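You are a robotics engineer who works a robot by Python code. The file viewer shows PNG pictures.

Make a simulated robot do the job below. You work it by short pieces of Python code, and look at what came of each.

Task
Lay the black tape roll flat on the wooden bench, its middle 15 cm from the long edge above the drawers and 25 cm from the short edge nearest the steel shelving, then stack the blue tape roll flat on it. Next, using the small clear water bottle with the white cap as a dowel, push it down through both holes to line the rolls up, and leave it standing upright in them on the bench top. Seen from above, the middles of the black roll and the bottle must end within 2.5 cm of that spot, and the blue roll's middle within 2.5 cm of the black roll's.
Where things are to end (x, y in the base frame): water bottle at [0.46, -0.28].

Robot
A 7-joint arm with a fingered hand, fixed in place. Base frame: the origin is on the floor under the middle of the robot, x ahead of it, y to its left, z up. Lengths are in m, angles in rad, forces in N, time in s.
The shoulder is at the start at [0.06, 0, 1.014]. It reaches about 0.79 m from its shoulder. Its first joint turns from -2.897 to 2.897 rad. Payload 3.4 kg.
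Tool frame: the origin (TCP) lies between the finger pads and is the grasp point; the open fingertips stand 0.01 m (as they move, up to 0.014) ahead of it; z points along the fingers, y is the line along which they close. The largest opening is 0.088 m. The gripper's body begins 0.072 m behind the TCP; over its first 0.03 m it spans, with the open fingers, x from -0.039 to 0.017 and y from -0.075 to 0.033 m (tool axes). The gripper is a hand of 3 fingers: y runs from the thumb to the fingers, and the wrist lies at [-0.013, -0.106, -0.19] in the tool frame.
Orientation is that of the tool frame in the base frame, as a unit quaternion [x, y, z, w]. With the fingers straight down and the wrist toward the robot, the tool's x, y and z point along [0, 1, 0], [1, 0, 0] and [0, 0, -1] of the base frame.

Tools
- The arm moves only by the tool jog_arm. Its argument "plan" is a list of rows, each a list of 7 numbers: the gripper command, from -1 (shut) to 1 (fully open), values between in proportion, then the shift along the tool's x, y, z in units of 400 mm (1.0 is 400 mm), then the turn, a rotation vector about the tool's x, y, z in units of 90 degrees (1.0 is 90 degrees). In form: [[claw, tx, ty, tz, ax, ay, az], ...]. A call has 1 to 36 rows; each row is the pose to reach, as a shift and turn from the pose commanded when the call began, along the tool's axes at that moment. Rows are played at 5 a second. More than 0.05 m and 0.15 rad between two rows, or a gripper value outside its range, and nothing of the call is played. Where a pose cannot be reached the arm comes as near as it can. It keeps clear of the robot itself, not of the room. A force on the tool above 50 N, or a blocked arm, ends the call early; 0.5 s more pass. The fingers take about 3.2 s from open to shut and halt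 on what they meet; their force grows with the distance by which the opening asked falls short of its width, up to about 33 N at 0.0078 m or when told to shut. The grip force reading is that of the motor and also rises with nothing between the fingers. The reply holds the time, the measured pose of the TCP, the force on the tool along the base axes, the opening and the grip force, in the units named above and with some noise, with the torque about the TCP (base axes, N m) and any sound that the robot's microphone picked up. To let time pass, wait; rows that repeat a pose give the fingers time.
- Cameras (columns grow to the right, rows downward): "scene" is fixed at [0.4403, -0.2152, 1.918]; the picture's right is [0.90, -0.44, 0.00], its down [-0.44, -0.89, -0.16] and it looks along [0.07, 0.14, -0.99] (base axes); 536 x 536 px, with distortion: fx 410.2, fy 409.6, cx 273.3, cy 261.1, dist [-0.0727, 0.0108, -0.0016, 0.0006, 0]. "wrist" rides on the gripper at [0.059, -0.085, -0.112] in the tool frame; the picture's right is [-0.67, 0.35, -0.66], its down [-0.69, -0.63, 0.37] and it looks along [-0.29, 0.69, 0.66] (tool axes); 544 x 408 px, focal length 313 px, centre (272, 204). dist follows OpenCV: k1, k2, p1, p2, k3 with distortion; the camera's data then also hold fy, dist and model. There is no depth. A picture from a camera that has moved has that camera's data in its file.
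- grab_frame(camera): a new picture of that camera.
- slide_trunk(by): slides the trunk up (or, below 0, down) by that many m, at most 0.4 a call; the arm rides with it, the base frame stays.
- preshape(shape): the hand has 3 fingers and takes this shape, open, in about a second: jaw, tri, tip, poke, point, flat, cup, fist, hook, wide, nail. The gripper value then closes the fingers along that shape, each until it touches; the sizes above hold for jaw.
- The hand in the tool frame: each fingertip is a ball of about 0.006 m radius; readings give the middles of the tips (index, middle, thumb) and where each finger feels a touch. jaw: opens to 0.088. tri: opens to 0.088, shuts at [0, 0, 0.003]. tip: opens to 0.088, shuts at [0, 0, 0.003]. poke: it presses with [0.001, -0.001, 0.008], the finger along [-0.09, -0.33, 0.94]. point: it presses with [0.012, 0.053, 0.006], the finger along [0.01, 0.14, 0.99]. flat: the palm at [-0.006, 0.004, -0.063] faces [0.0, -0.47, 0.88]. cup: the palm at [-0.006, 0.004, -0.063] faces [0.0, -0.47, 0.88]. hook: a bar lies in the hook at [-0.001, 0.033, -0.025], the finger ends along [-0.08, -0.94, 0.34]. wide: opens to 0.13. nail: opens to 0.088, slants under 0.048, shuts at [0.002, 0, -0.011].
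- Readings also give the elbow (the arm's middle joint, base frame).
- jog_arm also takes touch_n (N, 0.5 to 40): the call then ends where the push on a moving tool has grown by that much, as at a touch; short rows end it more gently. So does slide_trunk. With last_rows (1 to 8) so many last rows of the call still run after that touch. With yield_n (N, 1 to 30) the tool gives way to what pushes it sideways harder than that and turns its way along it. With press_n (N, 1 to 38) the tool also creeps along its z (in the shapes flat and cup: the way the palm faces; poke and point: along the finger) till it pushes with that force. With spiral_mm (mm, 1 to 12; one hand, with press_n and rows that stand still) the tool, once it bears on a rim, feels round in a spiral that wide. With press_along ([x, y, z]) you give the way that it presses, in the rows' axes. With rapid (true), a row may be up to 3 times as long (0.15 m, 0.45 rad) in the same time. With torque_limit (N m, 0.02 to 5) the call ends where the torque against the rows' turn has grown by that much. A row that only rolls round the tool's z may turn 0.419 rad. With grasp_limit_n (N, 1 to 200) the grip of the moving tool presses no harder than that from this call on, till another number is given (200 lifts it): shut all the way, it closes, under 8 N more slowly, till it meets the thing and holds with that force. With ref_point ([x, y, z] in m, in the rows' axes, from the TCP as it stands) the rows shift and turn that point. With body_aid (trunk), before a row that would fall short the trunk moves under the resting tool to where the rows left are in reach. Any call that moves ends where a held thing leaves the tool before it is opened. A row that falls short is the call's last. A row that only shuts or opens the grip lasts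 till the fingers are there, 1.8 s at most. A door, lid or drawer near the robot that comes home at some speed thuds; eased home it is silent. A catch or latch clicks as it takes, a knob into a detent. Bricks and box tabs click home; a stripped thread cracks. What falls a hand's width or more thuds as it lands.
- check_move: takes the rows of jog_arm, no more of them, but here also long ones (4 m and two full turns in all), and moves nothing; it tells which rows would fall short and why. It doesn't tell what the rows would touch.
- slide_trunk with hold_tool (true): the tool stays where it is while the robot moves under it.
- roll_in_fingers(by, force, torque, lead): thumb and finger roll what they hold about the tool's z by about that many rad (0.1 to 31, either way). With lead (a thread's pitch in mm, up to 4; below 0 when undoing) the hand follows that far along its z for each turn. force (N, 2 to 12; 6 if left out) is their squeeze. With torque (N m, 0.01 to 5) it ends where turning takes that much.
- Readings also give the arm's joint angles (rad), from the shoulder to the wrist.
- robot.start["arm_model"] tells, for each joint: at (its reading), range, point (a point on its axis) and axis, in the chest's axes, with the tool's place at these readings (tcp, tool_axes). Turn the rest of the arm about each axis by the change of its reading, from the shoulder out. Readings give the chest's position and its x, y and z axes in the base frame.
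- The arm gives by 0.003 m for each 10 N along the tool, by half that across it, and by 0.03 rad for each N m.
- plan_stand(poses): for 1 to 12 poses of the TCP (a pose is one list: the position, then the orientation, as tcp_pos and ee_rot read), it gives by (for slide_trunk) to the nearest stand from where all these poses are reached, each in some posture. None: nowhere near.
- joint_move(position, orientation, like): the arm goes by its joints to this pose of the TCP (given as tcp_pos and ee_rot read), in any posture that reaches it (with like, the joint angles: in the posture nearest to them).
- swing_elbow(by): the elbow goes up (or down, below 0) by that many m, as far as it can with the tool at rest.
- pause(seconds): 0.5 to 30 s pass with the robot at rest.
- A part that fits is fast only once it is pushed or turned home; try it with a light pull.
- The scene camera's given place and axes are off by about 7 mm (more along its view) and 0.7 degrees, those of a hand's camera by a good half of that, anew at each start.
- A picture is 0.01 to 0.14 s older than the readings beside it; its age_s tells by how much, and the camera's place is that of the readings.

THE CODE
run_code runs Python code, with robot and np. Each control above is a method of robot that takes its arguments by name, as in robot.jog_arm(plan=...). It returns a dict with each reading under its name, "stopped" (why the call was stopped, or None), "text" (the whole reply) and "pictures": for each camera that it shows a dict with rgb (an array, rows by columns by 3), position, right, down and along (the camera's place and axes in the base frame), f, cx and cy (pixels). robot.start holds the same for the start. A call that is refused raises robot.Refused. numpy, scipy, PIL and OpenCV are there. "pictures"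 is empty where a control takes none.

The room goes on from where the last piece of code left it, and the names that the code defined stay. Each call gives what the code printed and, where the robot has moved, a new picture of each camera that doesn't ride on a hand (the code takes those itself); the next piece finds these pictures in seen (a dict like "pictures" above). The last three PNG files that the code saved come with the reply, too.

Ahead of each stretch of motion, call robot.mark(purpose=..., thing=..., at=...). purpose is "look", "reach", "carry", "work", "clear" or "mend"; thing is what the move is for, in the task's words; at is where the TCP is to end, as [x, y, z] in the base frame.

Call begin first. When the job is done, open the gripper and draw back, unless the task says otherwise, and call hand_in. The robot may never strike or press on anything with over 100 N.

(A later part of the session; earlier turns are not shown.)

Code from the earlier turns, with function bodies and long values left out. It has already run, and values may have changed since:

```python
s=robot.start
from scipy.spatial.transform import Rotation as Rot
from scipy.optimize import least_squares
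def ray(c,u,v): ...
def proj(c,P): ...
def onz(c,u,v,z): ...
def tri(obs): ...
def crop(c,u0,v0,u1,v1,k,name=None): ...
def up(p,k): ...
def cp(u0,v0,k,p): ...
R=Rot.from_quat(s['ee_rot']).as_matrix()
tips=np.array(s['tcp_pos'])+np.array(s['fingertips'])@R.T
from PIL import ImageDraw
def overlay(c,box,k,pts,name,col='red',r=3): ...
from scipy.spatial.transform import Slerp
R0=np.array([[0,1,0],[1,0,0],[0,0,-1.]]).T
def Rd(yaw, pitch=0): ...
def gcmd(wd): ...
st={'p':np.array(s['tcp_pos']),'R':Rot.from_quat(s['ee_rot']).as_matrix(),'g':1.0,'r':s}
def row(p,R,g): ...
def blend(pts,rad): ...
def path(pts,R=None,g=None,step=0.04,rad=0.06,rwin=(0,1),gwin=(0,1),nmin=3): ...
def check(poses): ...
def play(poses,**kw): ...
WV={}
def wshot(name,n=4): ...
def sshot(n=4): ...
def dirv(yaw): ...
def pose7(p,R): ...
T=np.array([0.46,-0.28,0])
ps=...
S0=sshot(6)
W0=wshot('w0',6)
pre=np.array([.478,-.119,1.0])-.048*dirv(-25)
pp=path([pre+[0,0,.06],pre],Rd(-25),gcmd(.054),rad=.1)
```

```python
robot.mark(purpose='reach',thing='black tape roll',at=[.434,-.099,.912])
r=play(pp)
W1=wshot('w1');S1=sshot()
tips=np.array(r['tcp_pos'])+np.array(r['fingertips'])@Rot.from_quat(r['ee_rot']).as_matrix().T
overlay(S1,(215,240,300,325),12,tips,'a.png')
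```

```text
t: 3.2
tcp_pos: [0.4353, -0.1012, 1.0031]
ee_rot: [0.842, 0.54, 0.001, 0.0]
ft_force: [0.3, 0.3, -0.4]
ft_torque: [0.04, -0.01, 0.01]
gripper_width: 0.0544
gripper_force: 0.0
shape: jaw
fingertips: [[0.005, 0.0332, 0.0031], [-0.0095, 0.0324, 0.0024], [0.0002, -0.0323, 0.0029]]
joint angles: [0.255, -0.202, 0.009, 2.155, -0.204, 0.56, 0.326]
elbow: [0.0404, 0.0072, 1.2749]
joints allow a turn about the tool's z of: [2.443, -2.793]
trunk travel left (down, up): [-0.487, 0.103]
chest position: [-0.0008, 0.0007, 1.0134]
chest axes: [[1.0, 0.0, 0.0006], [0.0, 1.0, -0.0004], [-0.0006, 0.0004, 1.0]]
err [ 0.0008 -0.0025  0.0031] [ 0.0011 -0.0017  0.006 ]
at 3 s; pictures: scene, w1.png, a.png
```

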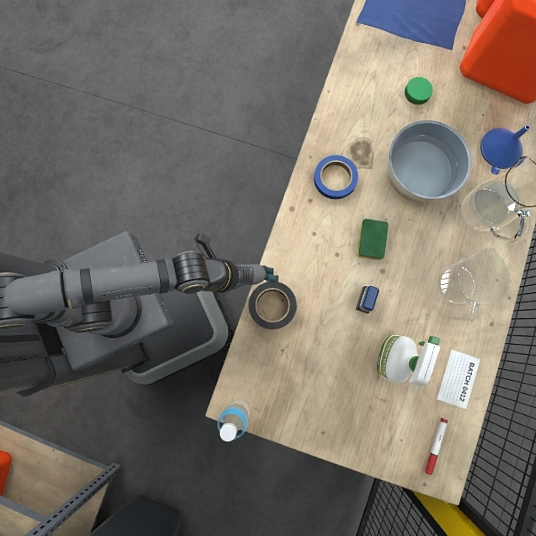

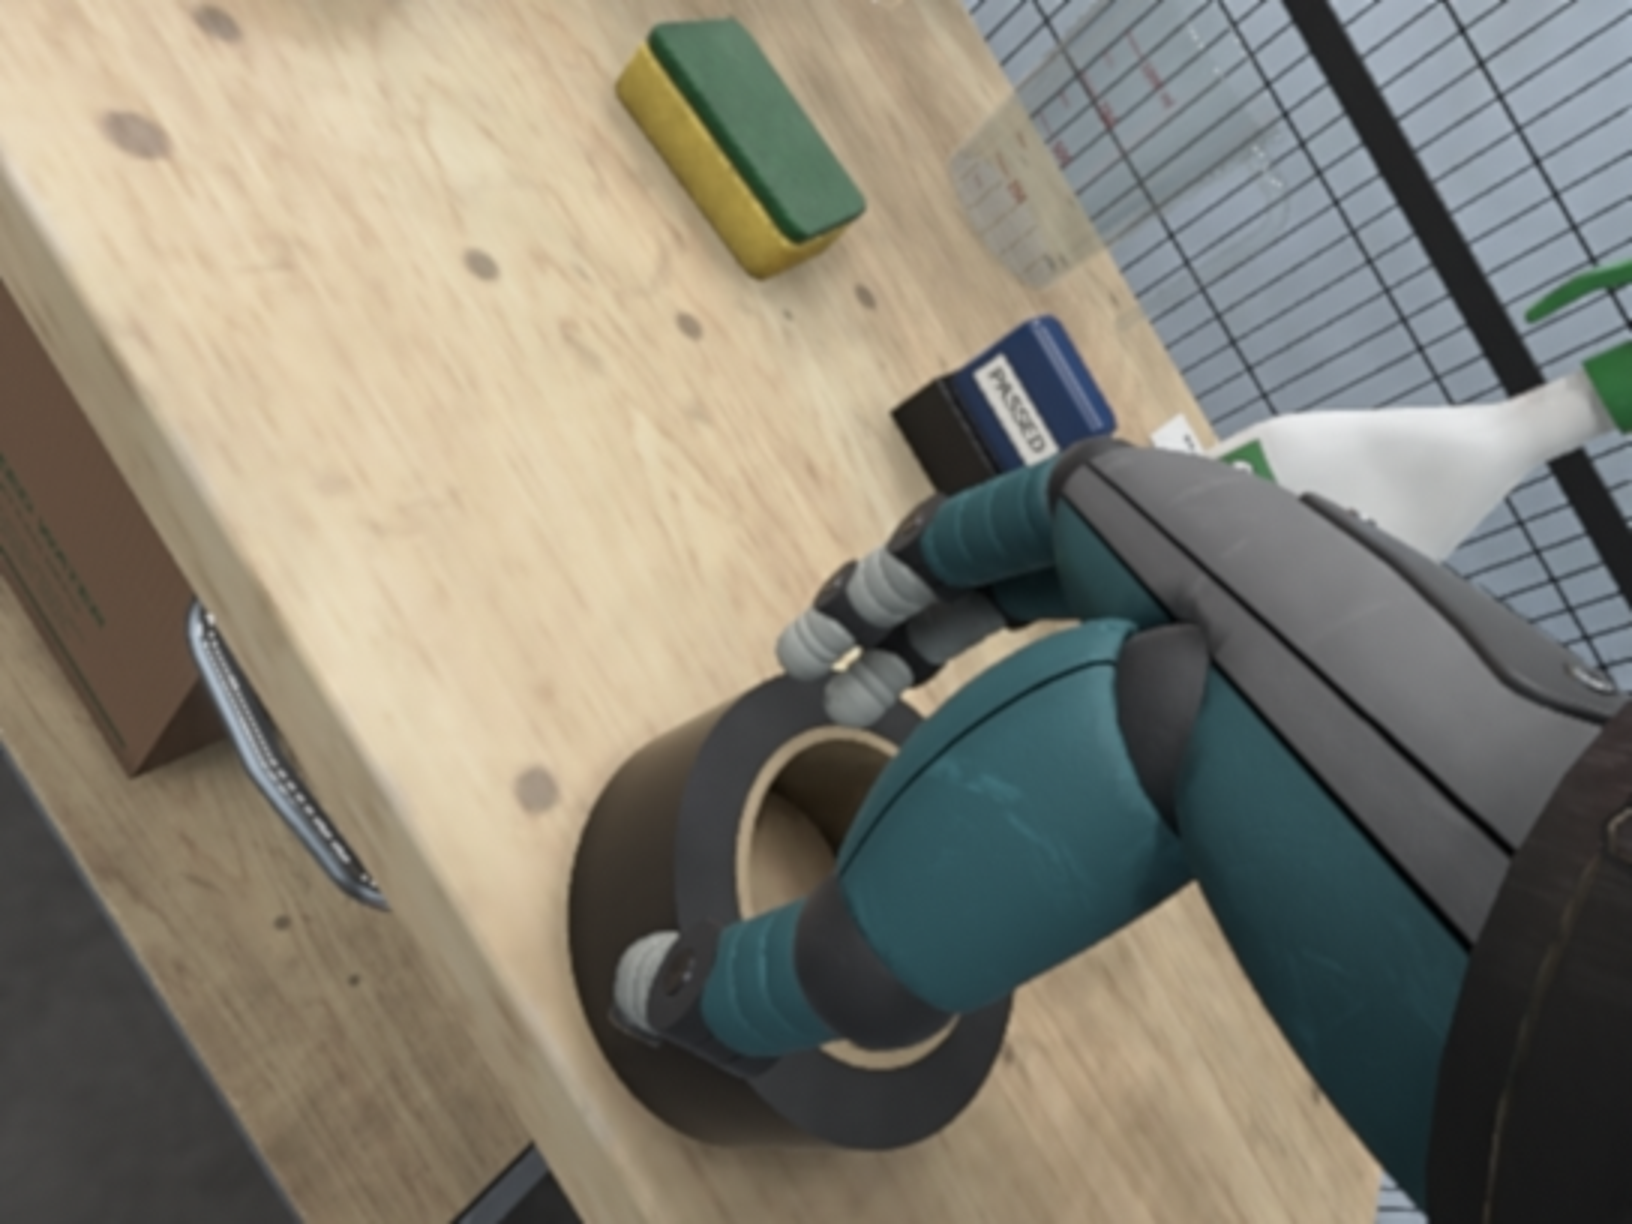

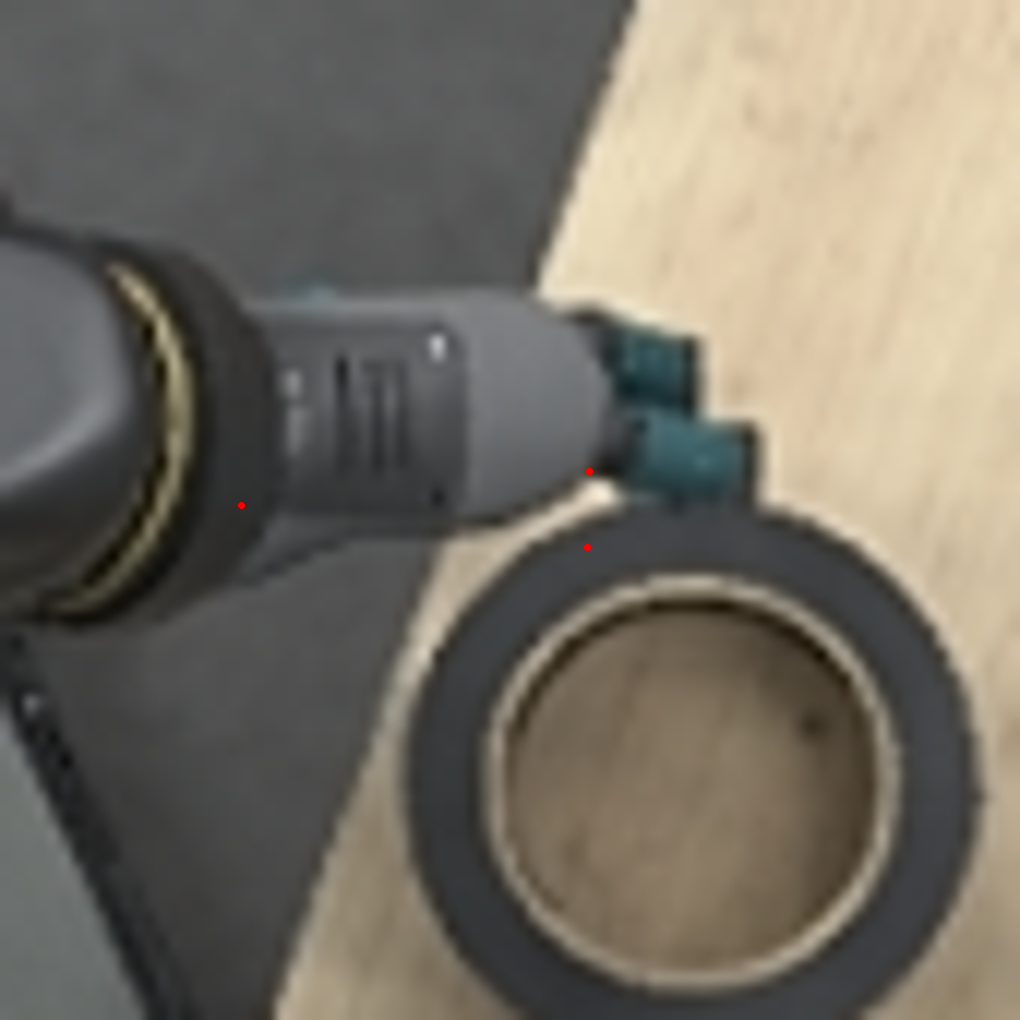

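```python
from scipy import ndimage as ndi
def blob(c,u,v,rad):
    g=c['rgb'].astype(float).mean(2)
    for _ in range(3):
        yy,xx=np.mgrid[:g.shape[0],:g.shape[1]];d=np.hypot(xx-u,yy-v)
        bg=np.median(g[(d>rad)&(d<rad+2.5)]);wt=np.clip(bg-g,0,None)*(d<=rad);wt=np.clip(wt-.3*wt.max(),0,None)
        u,v=(wt*xx).sum()/wt.sum(),(wt*yy).sum()/wt.sum()
    return np.array([u,v])
KN={'a':{'S':((876,627),4.5),'w0':((657,715),6),'w1':((135,135),15)},
    'b':{'S':((931,602),4),'w0':((700,654),5),'w1':((217,23),10)},
    'c':{'S':((942,702),4),'w0':((778,781),5),'w1':((481,265),9)},
    'd':{'S':((931,470),3),'w0':((612,472),4)},
    'e':{'S':((986,273),3),'w0':((543,199),3)},
    'f':{'S':((1011,764),4),'w1':((689,325),7)},
    'g':{'S':((1148,814),4),'w1':((864,297),7)},
    'h':{'S':((802,833),3.5),'w1':((537,789),10)}}
KO={k:{n:blob(S0 if n=='S' else WV[n],*up(p,3),rd) for n,(p,rd) in o.items()} for k,o in KN.items()}
def adj(c,x):
    c=dict(c);A=np.array([c['right'],c['down'],c['along']]).T
    U,_,Vt=np.linalg.svd(A);A=U@Vt
    c['position']=np.array(c['position'])+A@x[:3];B=A@Rot.from_rotvec(x[3:6]).as_matrix()
    c['right'],c['down'],c['along']=B.T;return c
def edge_on_ray(c,P0,P1,mode):
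    pass
tips0=np.array(s['tcp_pos'])+np.array(s['fingertips'])@Rot.from_quat(s['ee_rot']).as_matrix().T
extra=[]
def BA():
    ks=list(KO);vs=list(WV)
    def res(x):
        xs,xw,zb=x[:6],x[6:12],x[12];Sc=adj(S0,xs);out=[xs/np.array([.005,.005,.009,.008,.008,.008]),xw/np.array([.003,.003,.004,.005,.005,.005])]
        xv=x[13+2*len(ks):].reshape(-1,6);cams={n:adj(adj(WV[n],xv[i]),xw) for i,n in enumerate(vs)};cams['S']=Sc
        out.append((xv/np.array([.0007]*3+[.0015]*3)).ravel())
        for i,k in enumerate(ks):
            P=[x[13+2*i],x[14+2*i],zb]
            for n,uv in KO[k].items(): out.append((proj(cams[n],P)[0]-uv)/.3)
        for f in extra: out.append(np.atleast_1d(f(cams,zb)))
        return np.concatenate(out)
    x0=np.r_[np.zeros(12),.885,np.concatenate([onz(S0,*KO[k]['S'],.885)[:2] for k in ks]),np.zeros(6*len(vs))]
    o=least_squares(res,x0,x_scale=.01);sd=np.sqrt(np.diag(np.linalg.inv(o.jac.T@o.jac)))
    print('cost',o.cost,'\nscene',o.x[:6].round(4),'\nwrist',o.x[6:12].round(4),'\nzb',o.x[12].round(4),sd[12].round(4))
    for i,k in enumerate(ks): print(k,o.x[13+2*i:15+2*i].round(4),(o.x-x0)[13+2*i:15+2*i].round(4),sd[13+2*i:15+2*i].round(4))
    return o.x[:6],o.x[6:12],o.x[12]
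xs,xw,zb=BA()
Sc=adj(S0,xs)
overlay(Sc,(140,135,225,220),12,tips0,'a.png')
C=onz(Sc,*cp(195,380,12,(120,436)),zb);L=onz(Sc,*up((1063,2),3),zb);Sh=onz(Sc,*up((1379,1515),3),zb)
e1=(L-C)/np.linalg.norm(L-C); e2=(Sh-C)/np.linalg.norm(Sh-C);print('target',C+.25*e1+.15*e2,np.linalg.norm(Sh-C))
def circ(c,r,z,n=72): 
    a=np.linspace(0,2*np.pi,n,endpoint=False);return np.c_[c[0]+r*np.cos(a),c[1]+r*np.sin(a),np.full(n,z)]
bc=onz(Sc,*cp(215,240,12,(692,784)),zb+.048);print(bc)
overlay(adj(W1,xw),(150,170,390,408),6,np.r_[circ(bc,.058,zb),circ(bc,.058,zb+.048),circ(bc,.038,zb+.048),circ(bc,.038,zb),tips],'b.png')
S2=sshot();print(np.abs(S2['rgb'].astype(int)-S1['rgb'])[270:340,240:310].max())
```

```text
cost 3.5200305936305623 
scene [-0.003   0.0043 -0.0067 -0.0064 -0.009  -0.0081] 
wrist [-0.0009 -0.0015  0.0012  0.0006  0.0022  0.0031] 
zb 0.896 0.0043
a [0.5982 0.0302] [-0.0186 -0.006 ] [0.0037 0.0029]
b [0.6512 0.0295] [-0.0186 -0.0056] [0.004  0.0031]
c [ 0.6204 -0.0539] [-0.018  -0.0053] [0.0038 0.0031]
d [0.7052 0.137 ] [-0.0205 -0.006 ] [0.0043 0.0033]
e [0.8356 0.2869] [-0.0238 -0.0069] [0.0053 0.004 ]
f [ 0.6488 -0.1275] [-0.0175 -0.0045] [0.004  0.0034]
g [ 0.734  -0.2156] [-0.0174 -0.0029] [0.0046 0.0039]
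h [ 0.4642 -0.1038] [-0.0162 -0.0066] [0.003 0.003]
target [ 0.46322155 -0.27370542  0.89600254] 0.6512175589552793
[ 0.44531902 -0.17435119  0.94400254]
2
at 3 s; pictures: a.png, b.png
```

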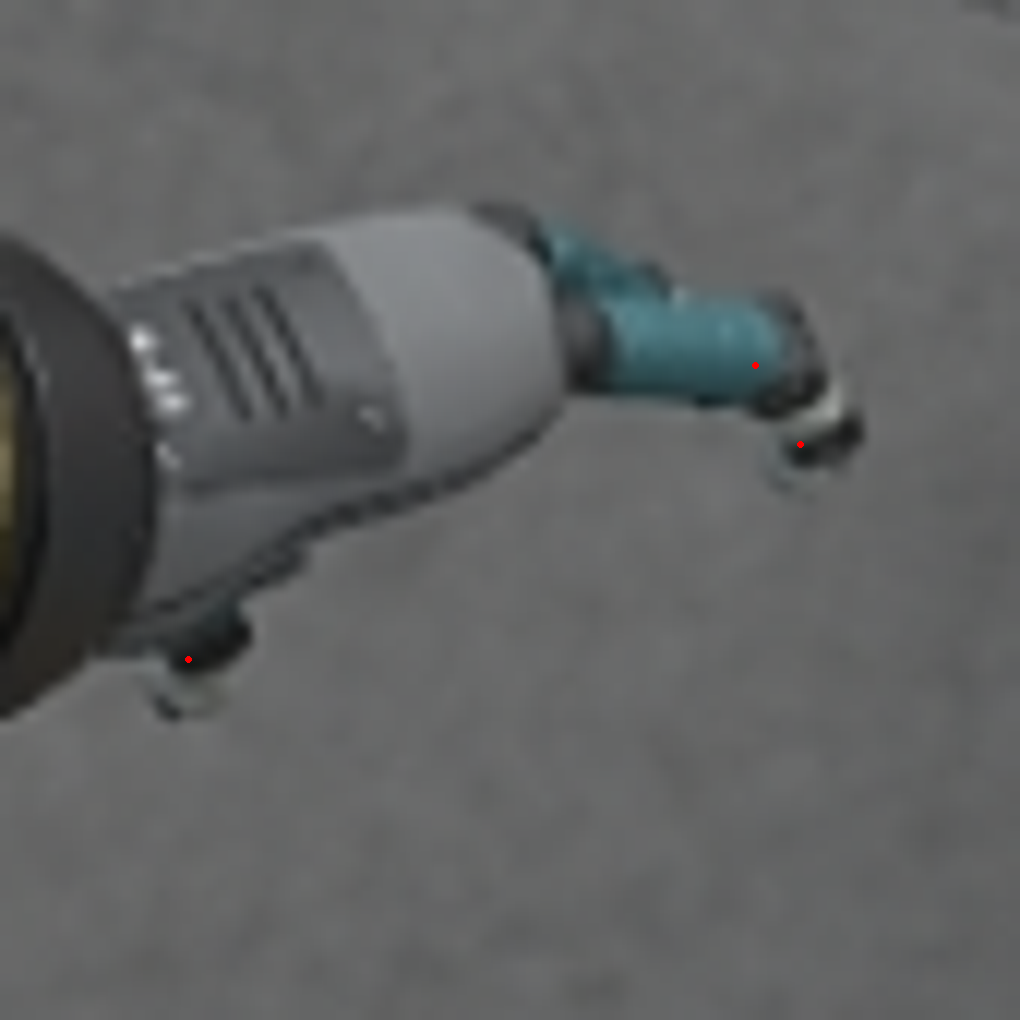

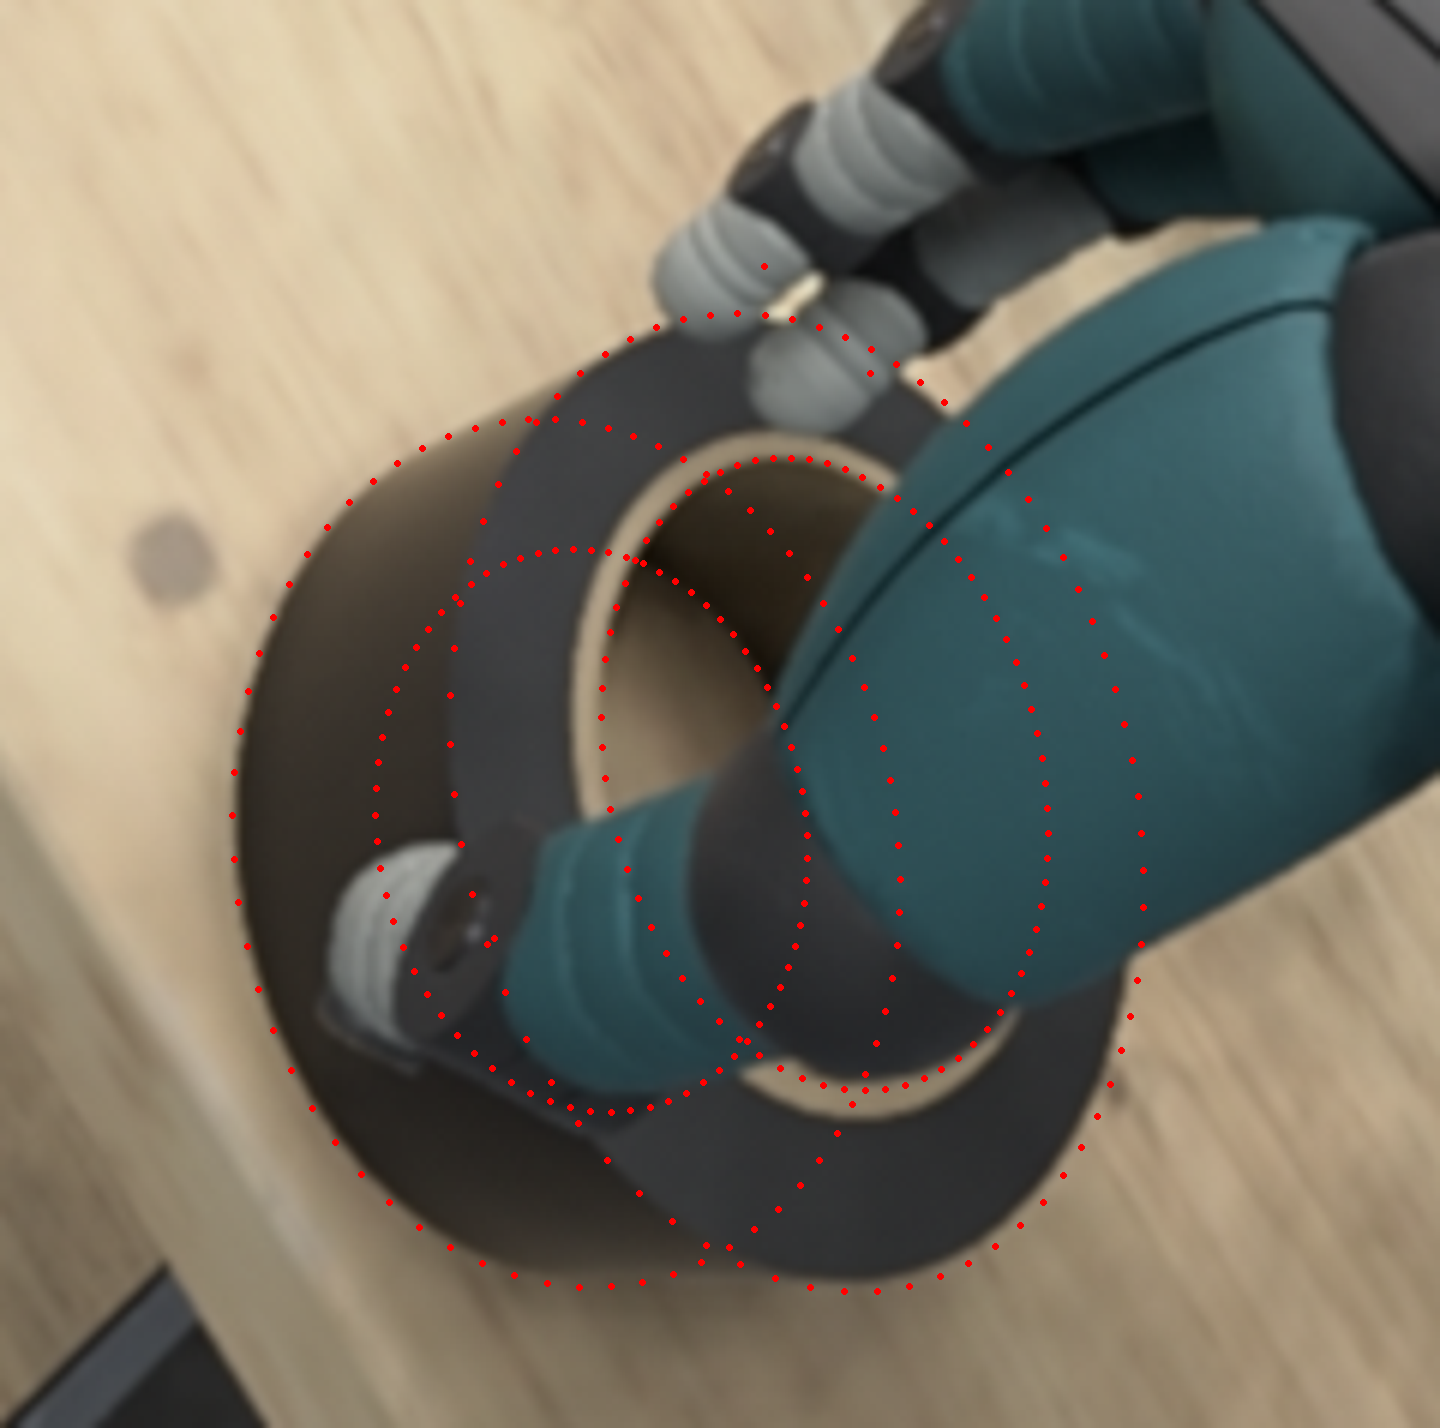

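```python
f=robot.grab_frame(camera='wrist');print(f.keys());print(f['text'])
def camtool(c,r):
    R=Rot.from_quat(r['ee_rot']).as_matrix();return R.T@(c['position']-np.array(r['tcp_pos'])),R.T@np.array([c['right'],c['down'],c['along']]).T
print(camtool(W0,s));print(camtool(W1,r))
```

```text
dict_keys(['stopped', 'text', 'taken', 'pictures'])
taken
(array([ 0.05816042, -0.08623958, -0.11343994]), array([[-0.66816998, -0.68631665, -0.28723209],
       [ 0.34773002, -0.62951665,  0.69486791],
       [-0.65775455,  0.36433958,  0.65927789]]))
(array([ 0.05889229, -0.08557763, -0.11209348]), array([[-0.67174504, -0.68340435, -0.28589198],
       [ 0.34780793, -0.6317339 ,  0.69278923],
       [-0.65405647,  0.36586864,  0.66206794]]))
at 3 s; pictures: none, as the robot has not moved
```

```python
def sync():
    r=st['r'];st['p']=np.array(r['tcp_pos']);st['R']=Rot.from_quat(r['ee_rot']).as_matrix()
sync()
G=np.r_[bc[:2],0]-.0475*dirv(-35)
robot.mark(purpose='reach',thing='black tape roll',at=[G[0],G[1],.922])
pp=path([G+[0,0,.985],G+[0,0,.922]],Rd(-35),step=.02,rad=.025,rwin=(0,.6))
r=play(pp)
W2=wshot('w2');S2=sshot()
tips=np.array(r['tcp_pos'])+np.array(r['fingertips'])@Rot.from_quat(r['ee_rot']).as_matrix().T
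overlay(adj(W2,xw),(100,80,460,408),4,np.r_[circ(bc,.057,zb),circ(bc,.057,zb+.048),circ(bc,.038,zb+.048),tips],'b.png')
```

```text
t: 5.5
tcp_pos: [0.4043, -0.1473, 0.9195]
ee_rot: [0.888, 0.46, 0.001, 0.002]
ft_force: [0.3, -0.1, 0.2]
ft_torque: [0.04, 0.01, 0.02]
gripper_width: 0.0548
gripper_force: 0.1
shape: jaw
fingertips: [[0.005, 0.0332, 0.0031], [-0.0095, 0.0324, 0.0024], [0.0002, -0.0323, 0.0029]]
joint angles: [0.436, -0.112, 0.07, 2.358, -0.504, 0.297, 0.689]
elbow: [0.0641, -0.0017, 1.2763]
joints allow a turn about the tool's z of: [0.0, 0.0]
trunk travel left (down, up): [-0.487, 0.103]
chest position: [-0.0008, 0.0007, 1.0134]
chest axes: [[1.0, 0.0, 0.0006], [0.0, 1.0, -0.0004], [-0.0006, 0.0004, 1.0]]
err [-0.0021 -0.0002 -0.0025] [-0.0026 -0.0036 -0.004 ]
at 5 s; pictures: scene, w2.png, b.png
```

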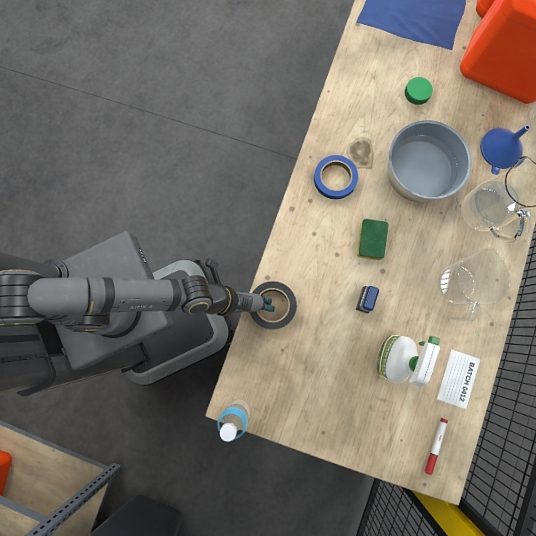

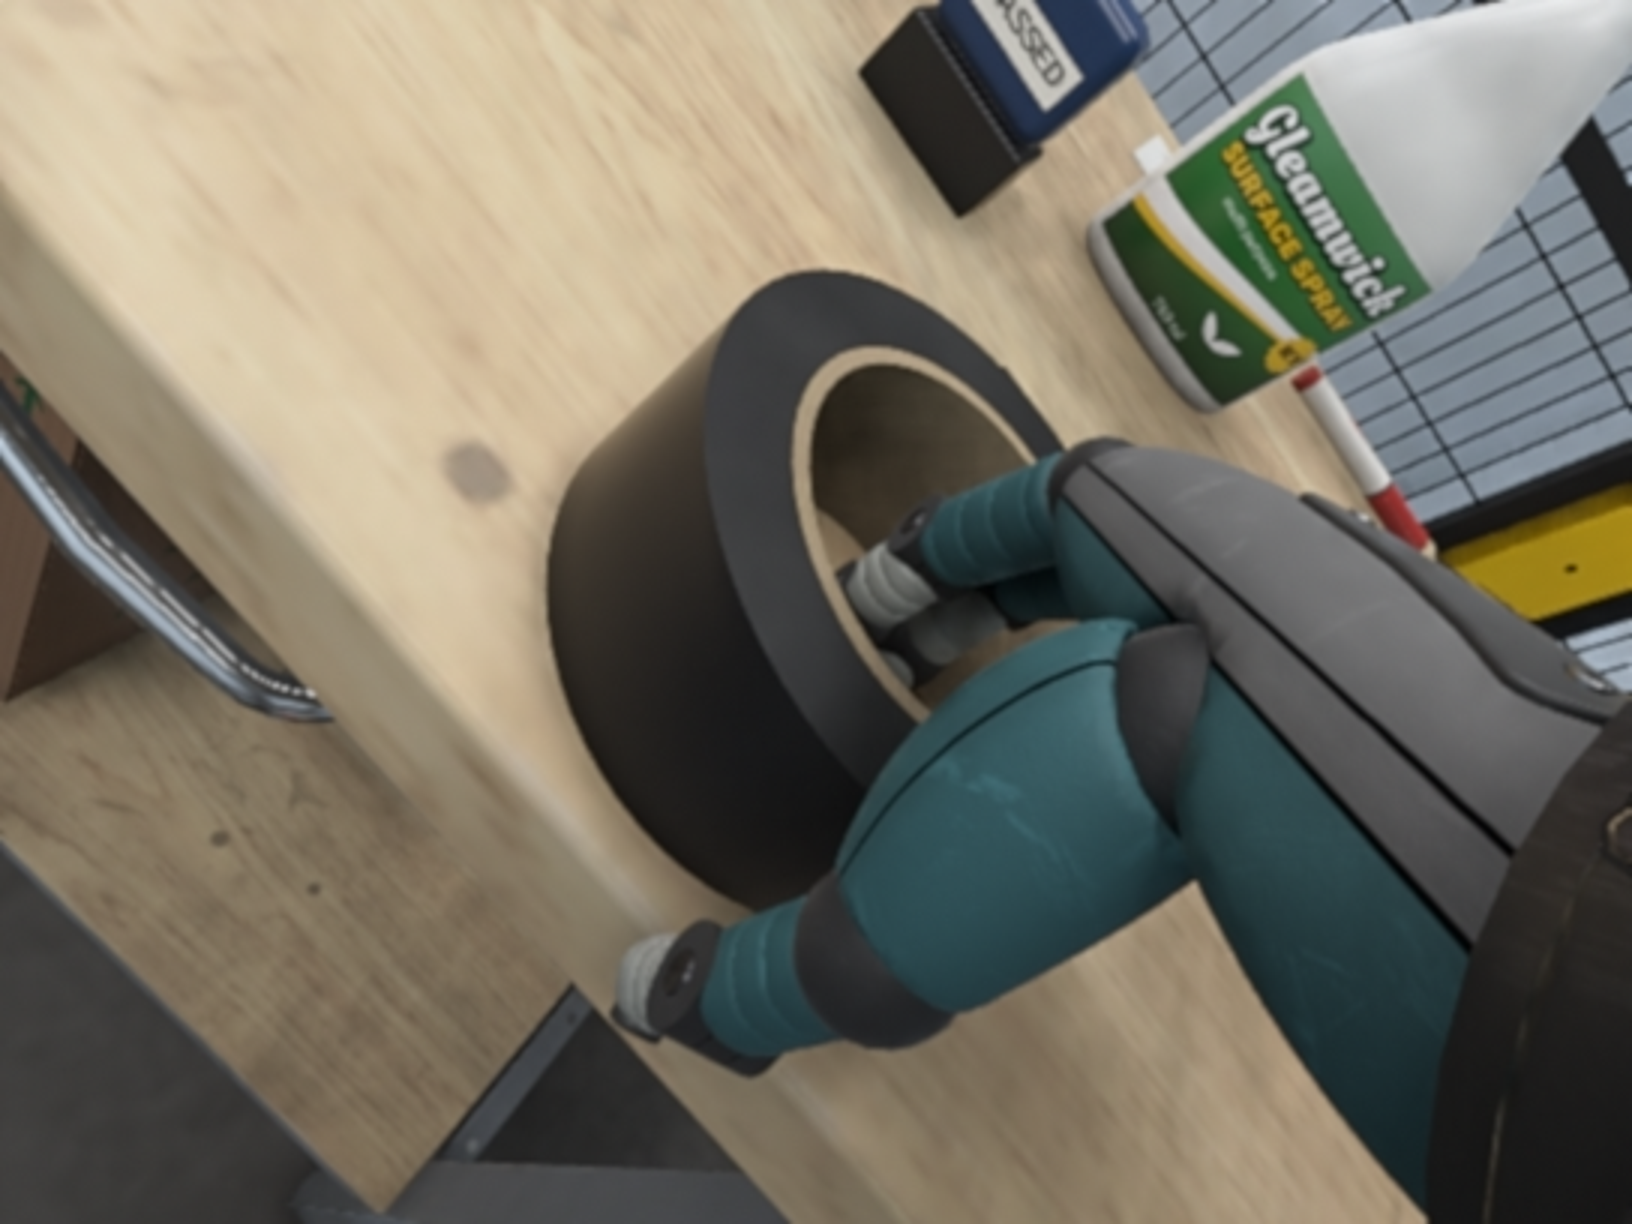

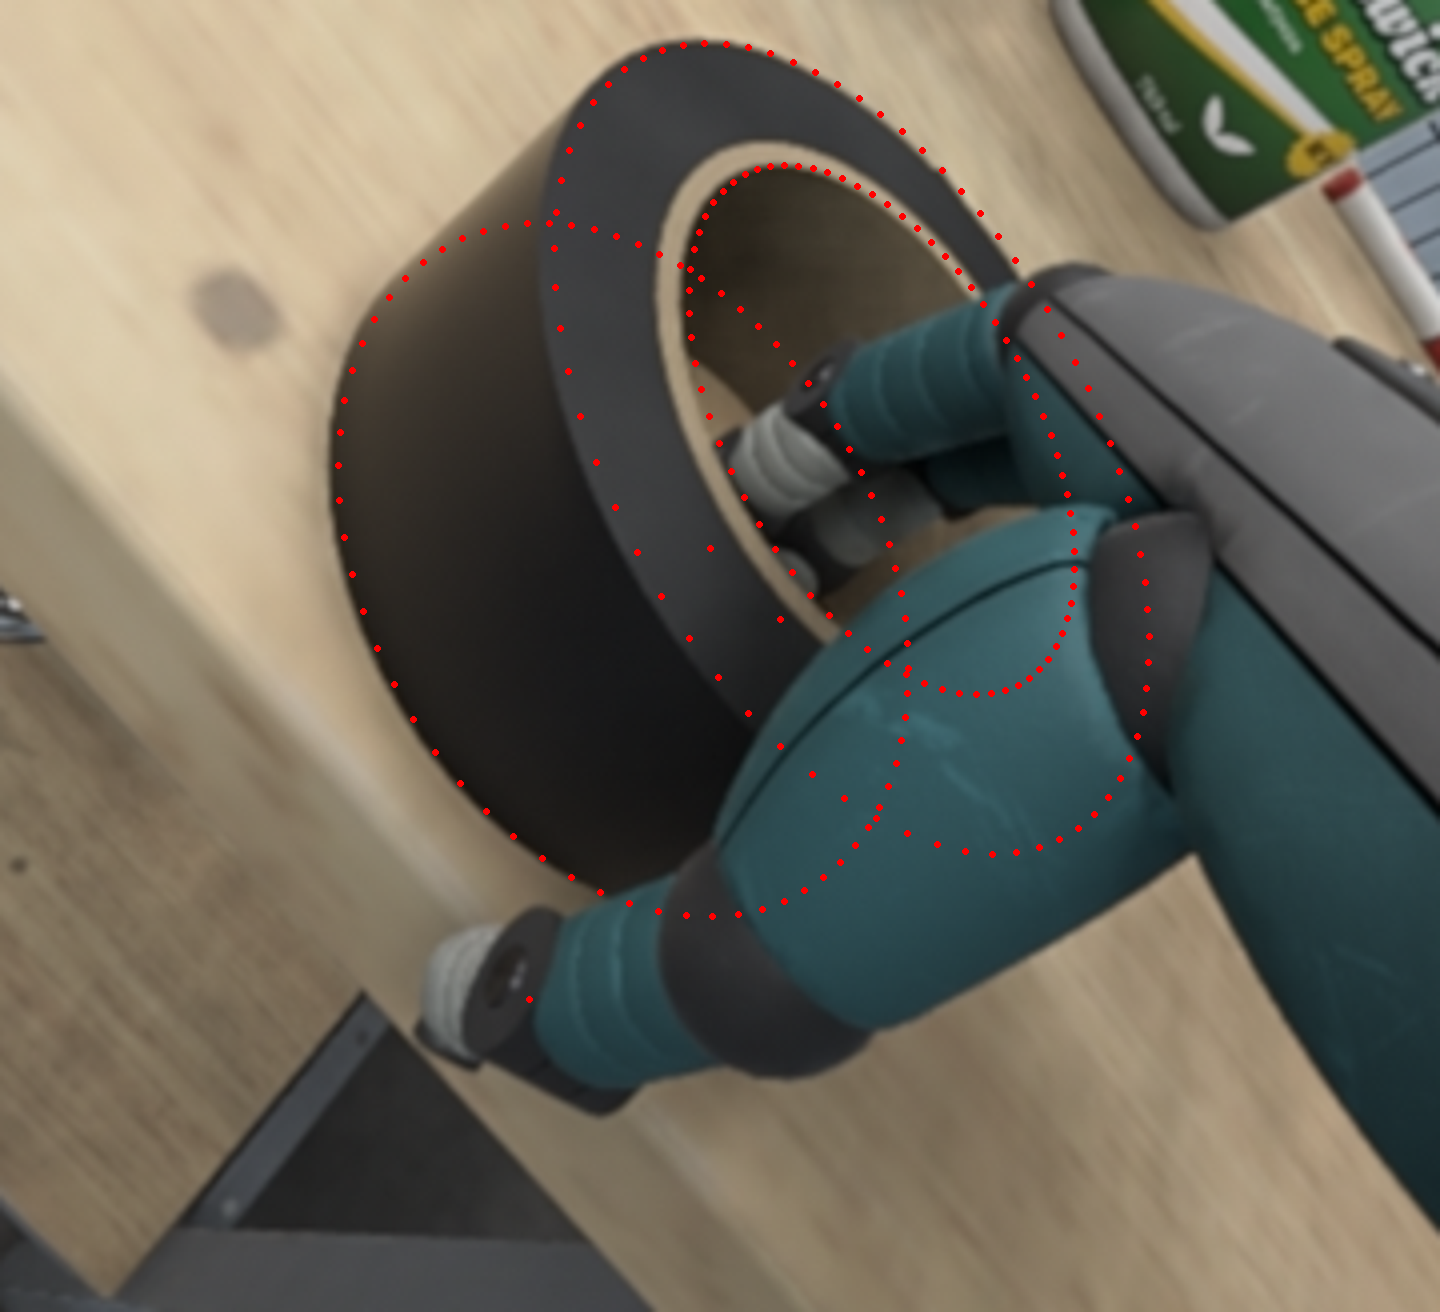

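```python
st['p']=st['p']+[-.0012,.001,-.0028];st['R']=Rot.from_rotvec([-.0015,0,-.005]).as_matrix()@st['R']
r=play([(st['p'],st['R'],-1.0)])
W3=wshot('w3');del WV['w3']
overlay(adj(W3,xw),(100,80,460,408),4,np.r_[circ(bc,.057,zb),circ(bc,.057,zb+.048),circ(bc,.038,zb+.048)],'b.png')
```

```text
t: 7.9
tcp_pos: [0.4047, -0.1474, 0.9191]
ee_rot: [0.888, 0.46, 0.001, 0.002]
ft_force: [-0.3, 0.1, 0.5]
mean force: [-0.05, -0.05, 0.1]
ft_torque: [0.01, -0.04, 0.03]
gripper_width: 0.012
gripper_force: 32.3
shape: jaw
fingertips: [[0.004, 0.0122, 0.0027], [-0.0108, 0.0134, 0.0029], [0.0, -0.012, 0.0019]]
touch: [[0.0051, 0.0092, 0.0026], [-0.012, 0.0098, 0.0039], [0.0003, -0.009, 0.0022]]
joint angles: [0.438, -0.11, 0.07, 2.36, -0.506, 0.293, 0.691]
elbow: [0.0641, -0.0017, 1.2763]
joints allow a turn about the tool's z of: [0.0, 0.0]
trunk travel left (down, up): [-0.487, 0.103]
chest position: [-0.0007, 0.0007, 1.0134]
chest axes: [[1.0, 0.0, 0.0005], [0.0, 1.0, -0.0004], [-0.0005, 0.0004, 1.0]]
err [-0.0005 -0.0013 -0.0001] [-0.0011 -0.0036  0.001 ]
at 8 s; pictures: scene, w3.png, b.png
```

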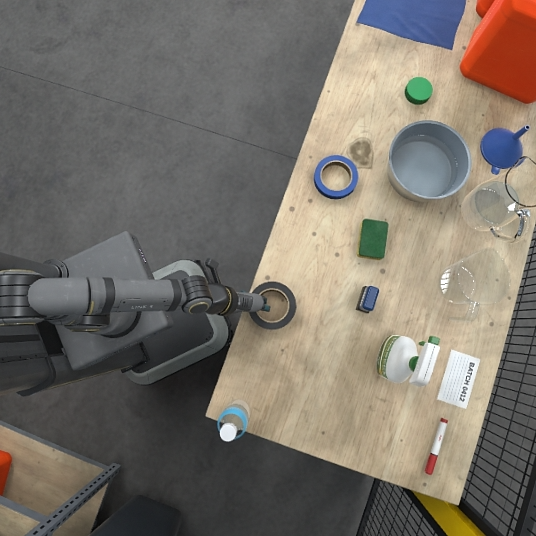

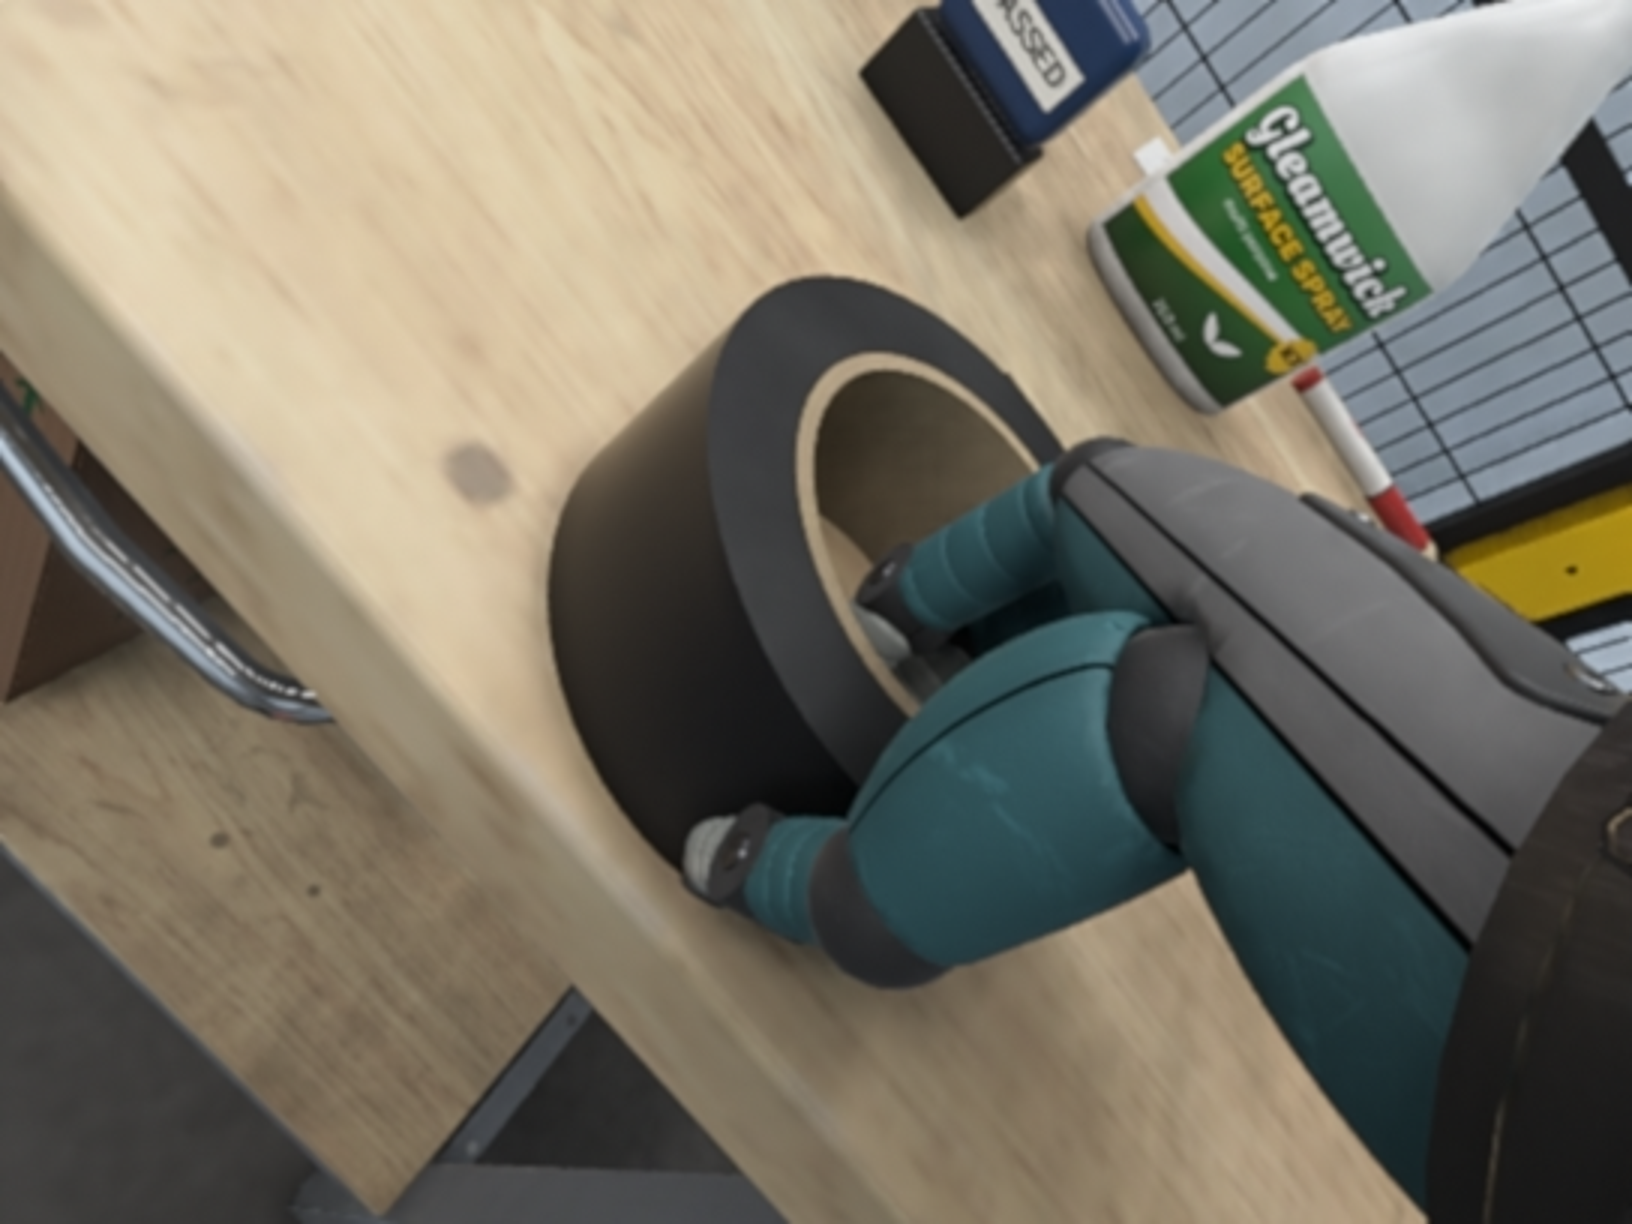

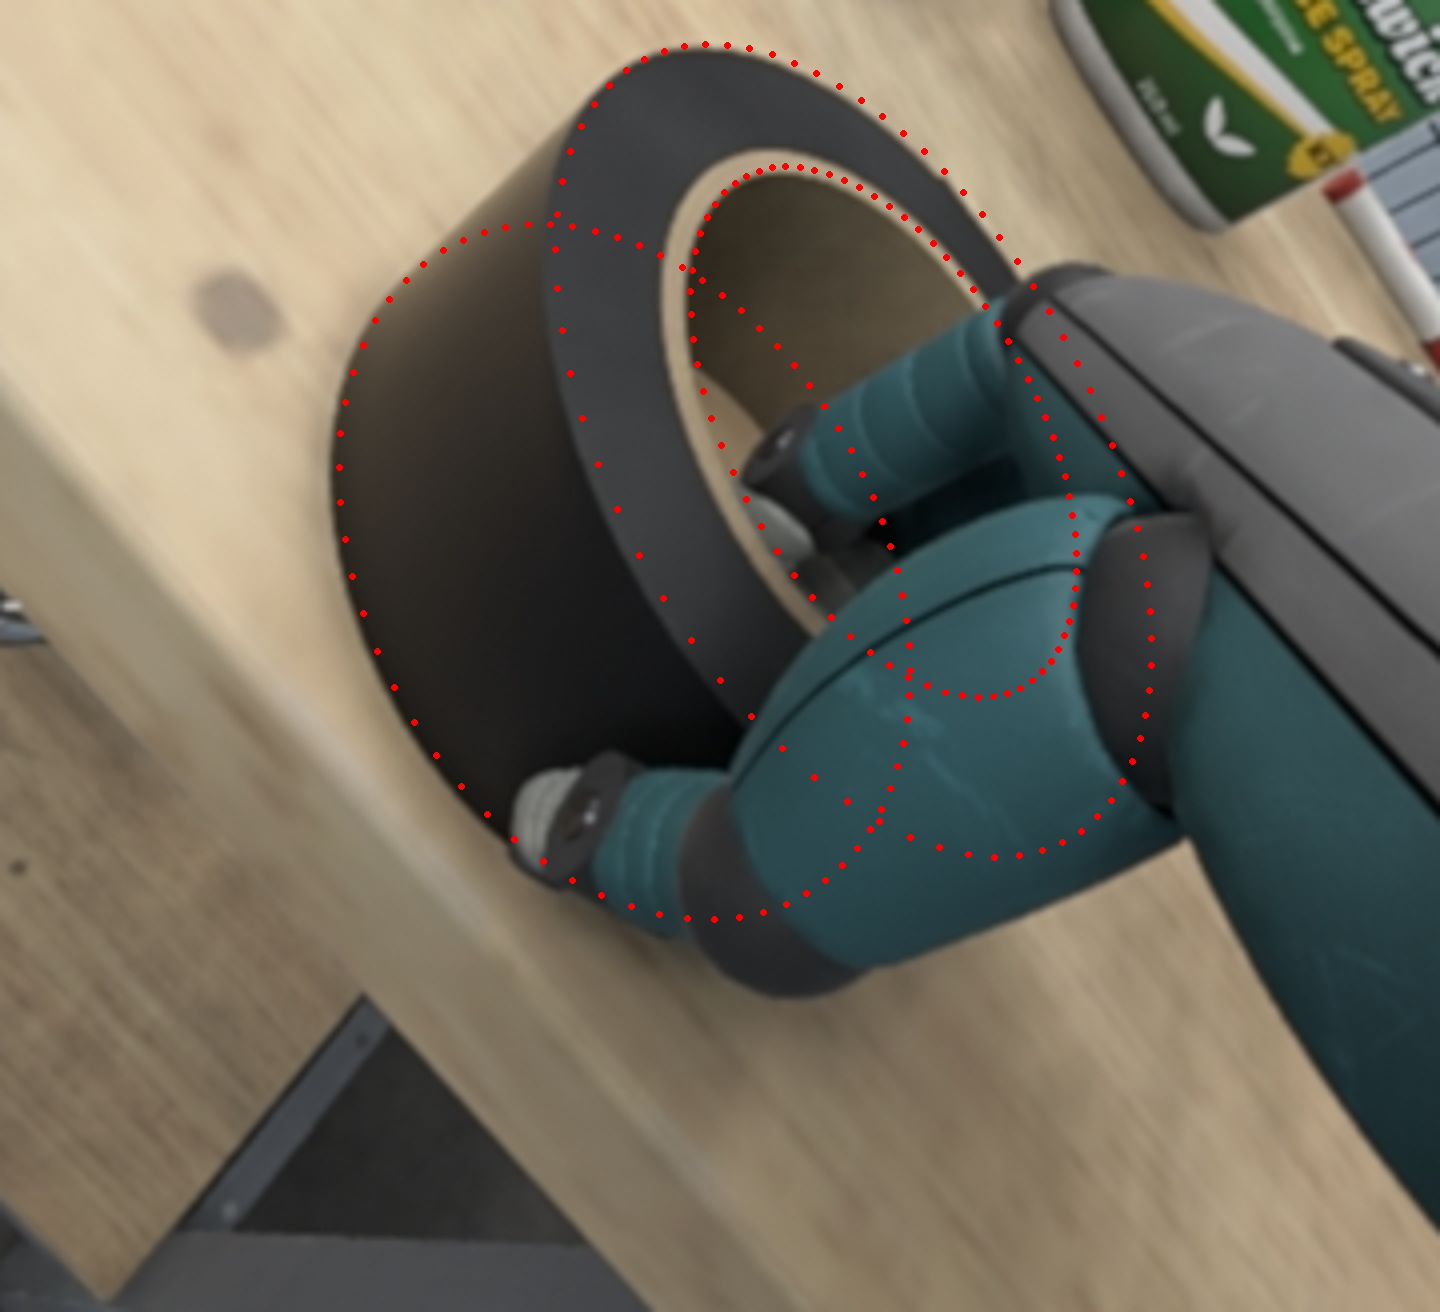

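```python
T=np.array([.462,-.277,0]);pg=st['p'].copy();sh=np.array([T[0]-.4445,T[1]+.1748,0])
pp=path([pg+[0,0,.04],pg+sh+[0,0,.04],pg+sh+[0,0,.014]],step=.025,rad=.03)
c=check(pp)
if 'every row is in reach' in c['text']:
    robot.mark(purpose='carry',thing='black tape roll',at=(pg+sh).tolist())
    r=play(pp)
    W4=wshot('w4');S4=sshot()
    b2=bc+np.array(r['tcp_pos'])-[.4047,-.1474,.9191]
    overlay(adj(W4,xw),(100,80,460,408),4,np.r_[circ(b2,.057,b2[2]-.048),circ(b2,.057,b2[2]),circ(b2,.038,b2[2])],'b.png')
```

```text
every row is in reach
fingertips at the last pose, as now bent (base frame): [[0.435, -0.252, 0.931], [0.428, -0.264, 0.931], [0.413, -0.241, 0.932]]
t: 10.4
tcp_pos: [0.4228, -0.2475, 0.9337]
ee_rot: [0.888, 0.461, -0.001, 0.0]
ft_force: [-1.1, -0.4, -1.7]
ft_torque: [0.07, 0.09, -0.01]
gripper_width: 0.0117
gripper_force: 33.4
shape: jaw
fingertips: [[0.004, 0.0122, 0.0027], [-0.0108, 0.0134, 0.0029], [0.0, -0.012, 0.0019]]
touch: [[0.0048, 0.0103, 0.0031], [-0.0104, 0.0103, 0.0022], [-0.0004, -0.0085, 0.002]]
joint angles: [0.428, 0.094, -0.213, 2.079, 0.098, 0.328, -0.099]
elbow: [0.1127, -0.0321, 1.2695]
joints allow a turn about the tool's z of: [0.0, 0.0]
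trunk travel left (down, up): [-0.487, 0.103]
chest position: [-0.0005, 0.0013, 1.0136]
chest axes: [[1.0, 0.0, 0.0003], [0.0, 1.0, -0.0001], [-0.0003, 0.0001, 1.0]]
err [0.0001 0.0008 0.0005] [0.0006 0.0018 0.0028]
at 10 s; pictures: scene, w4.png, b.png
```

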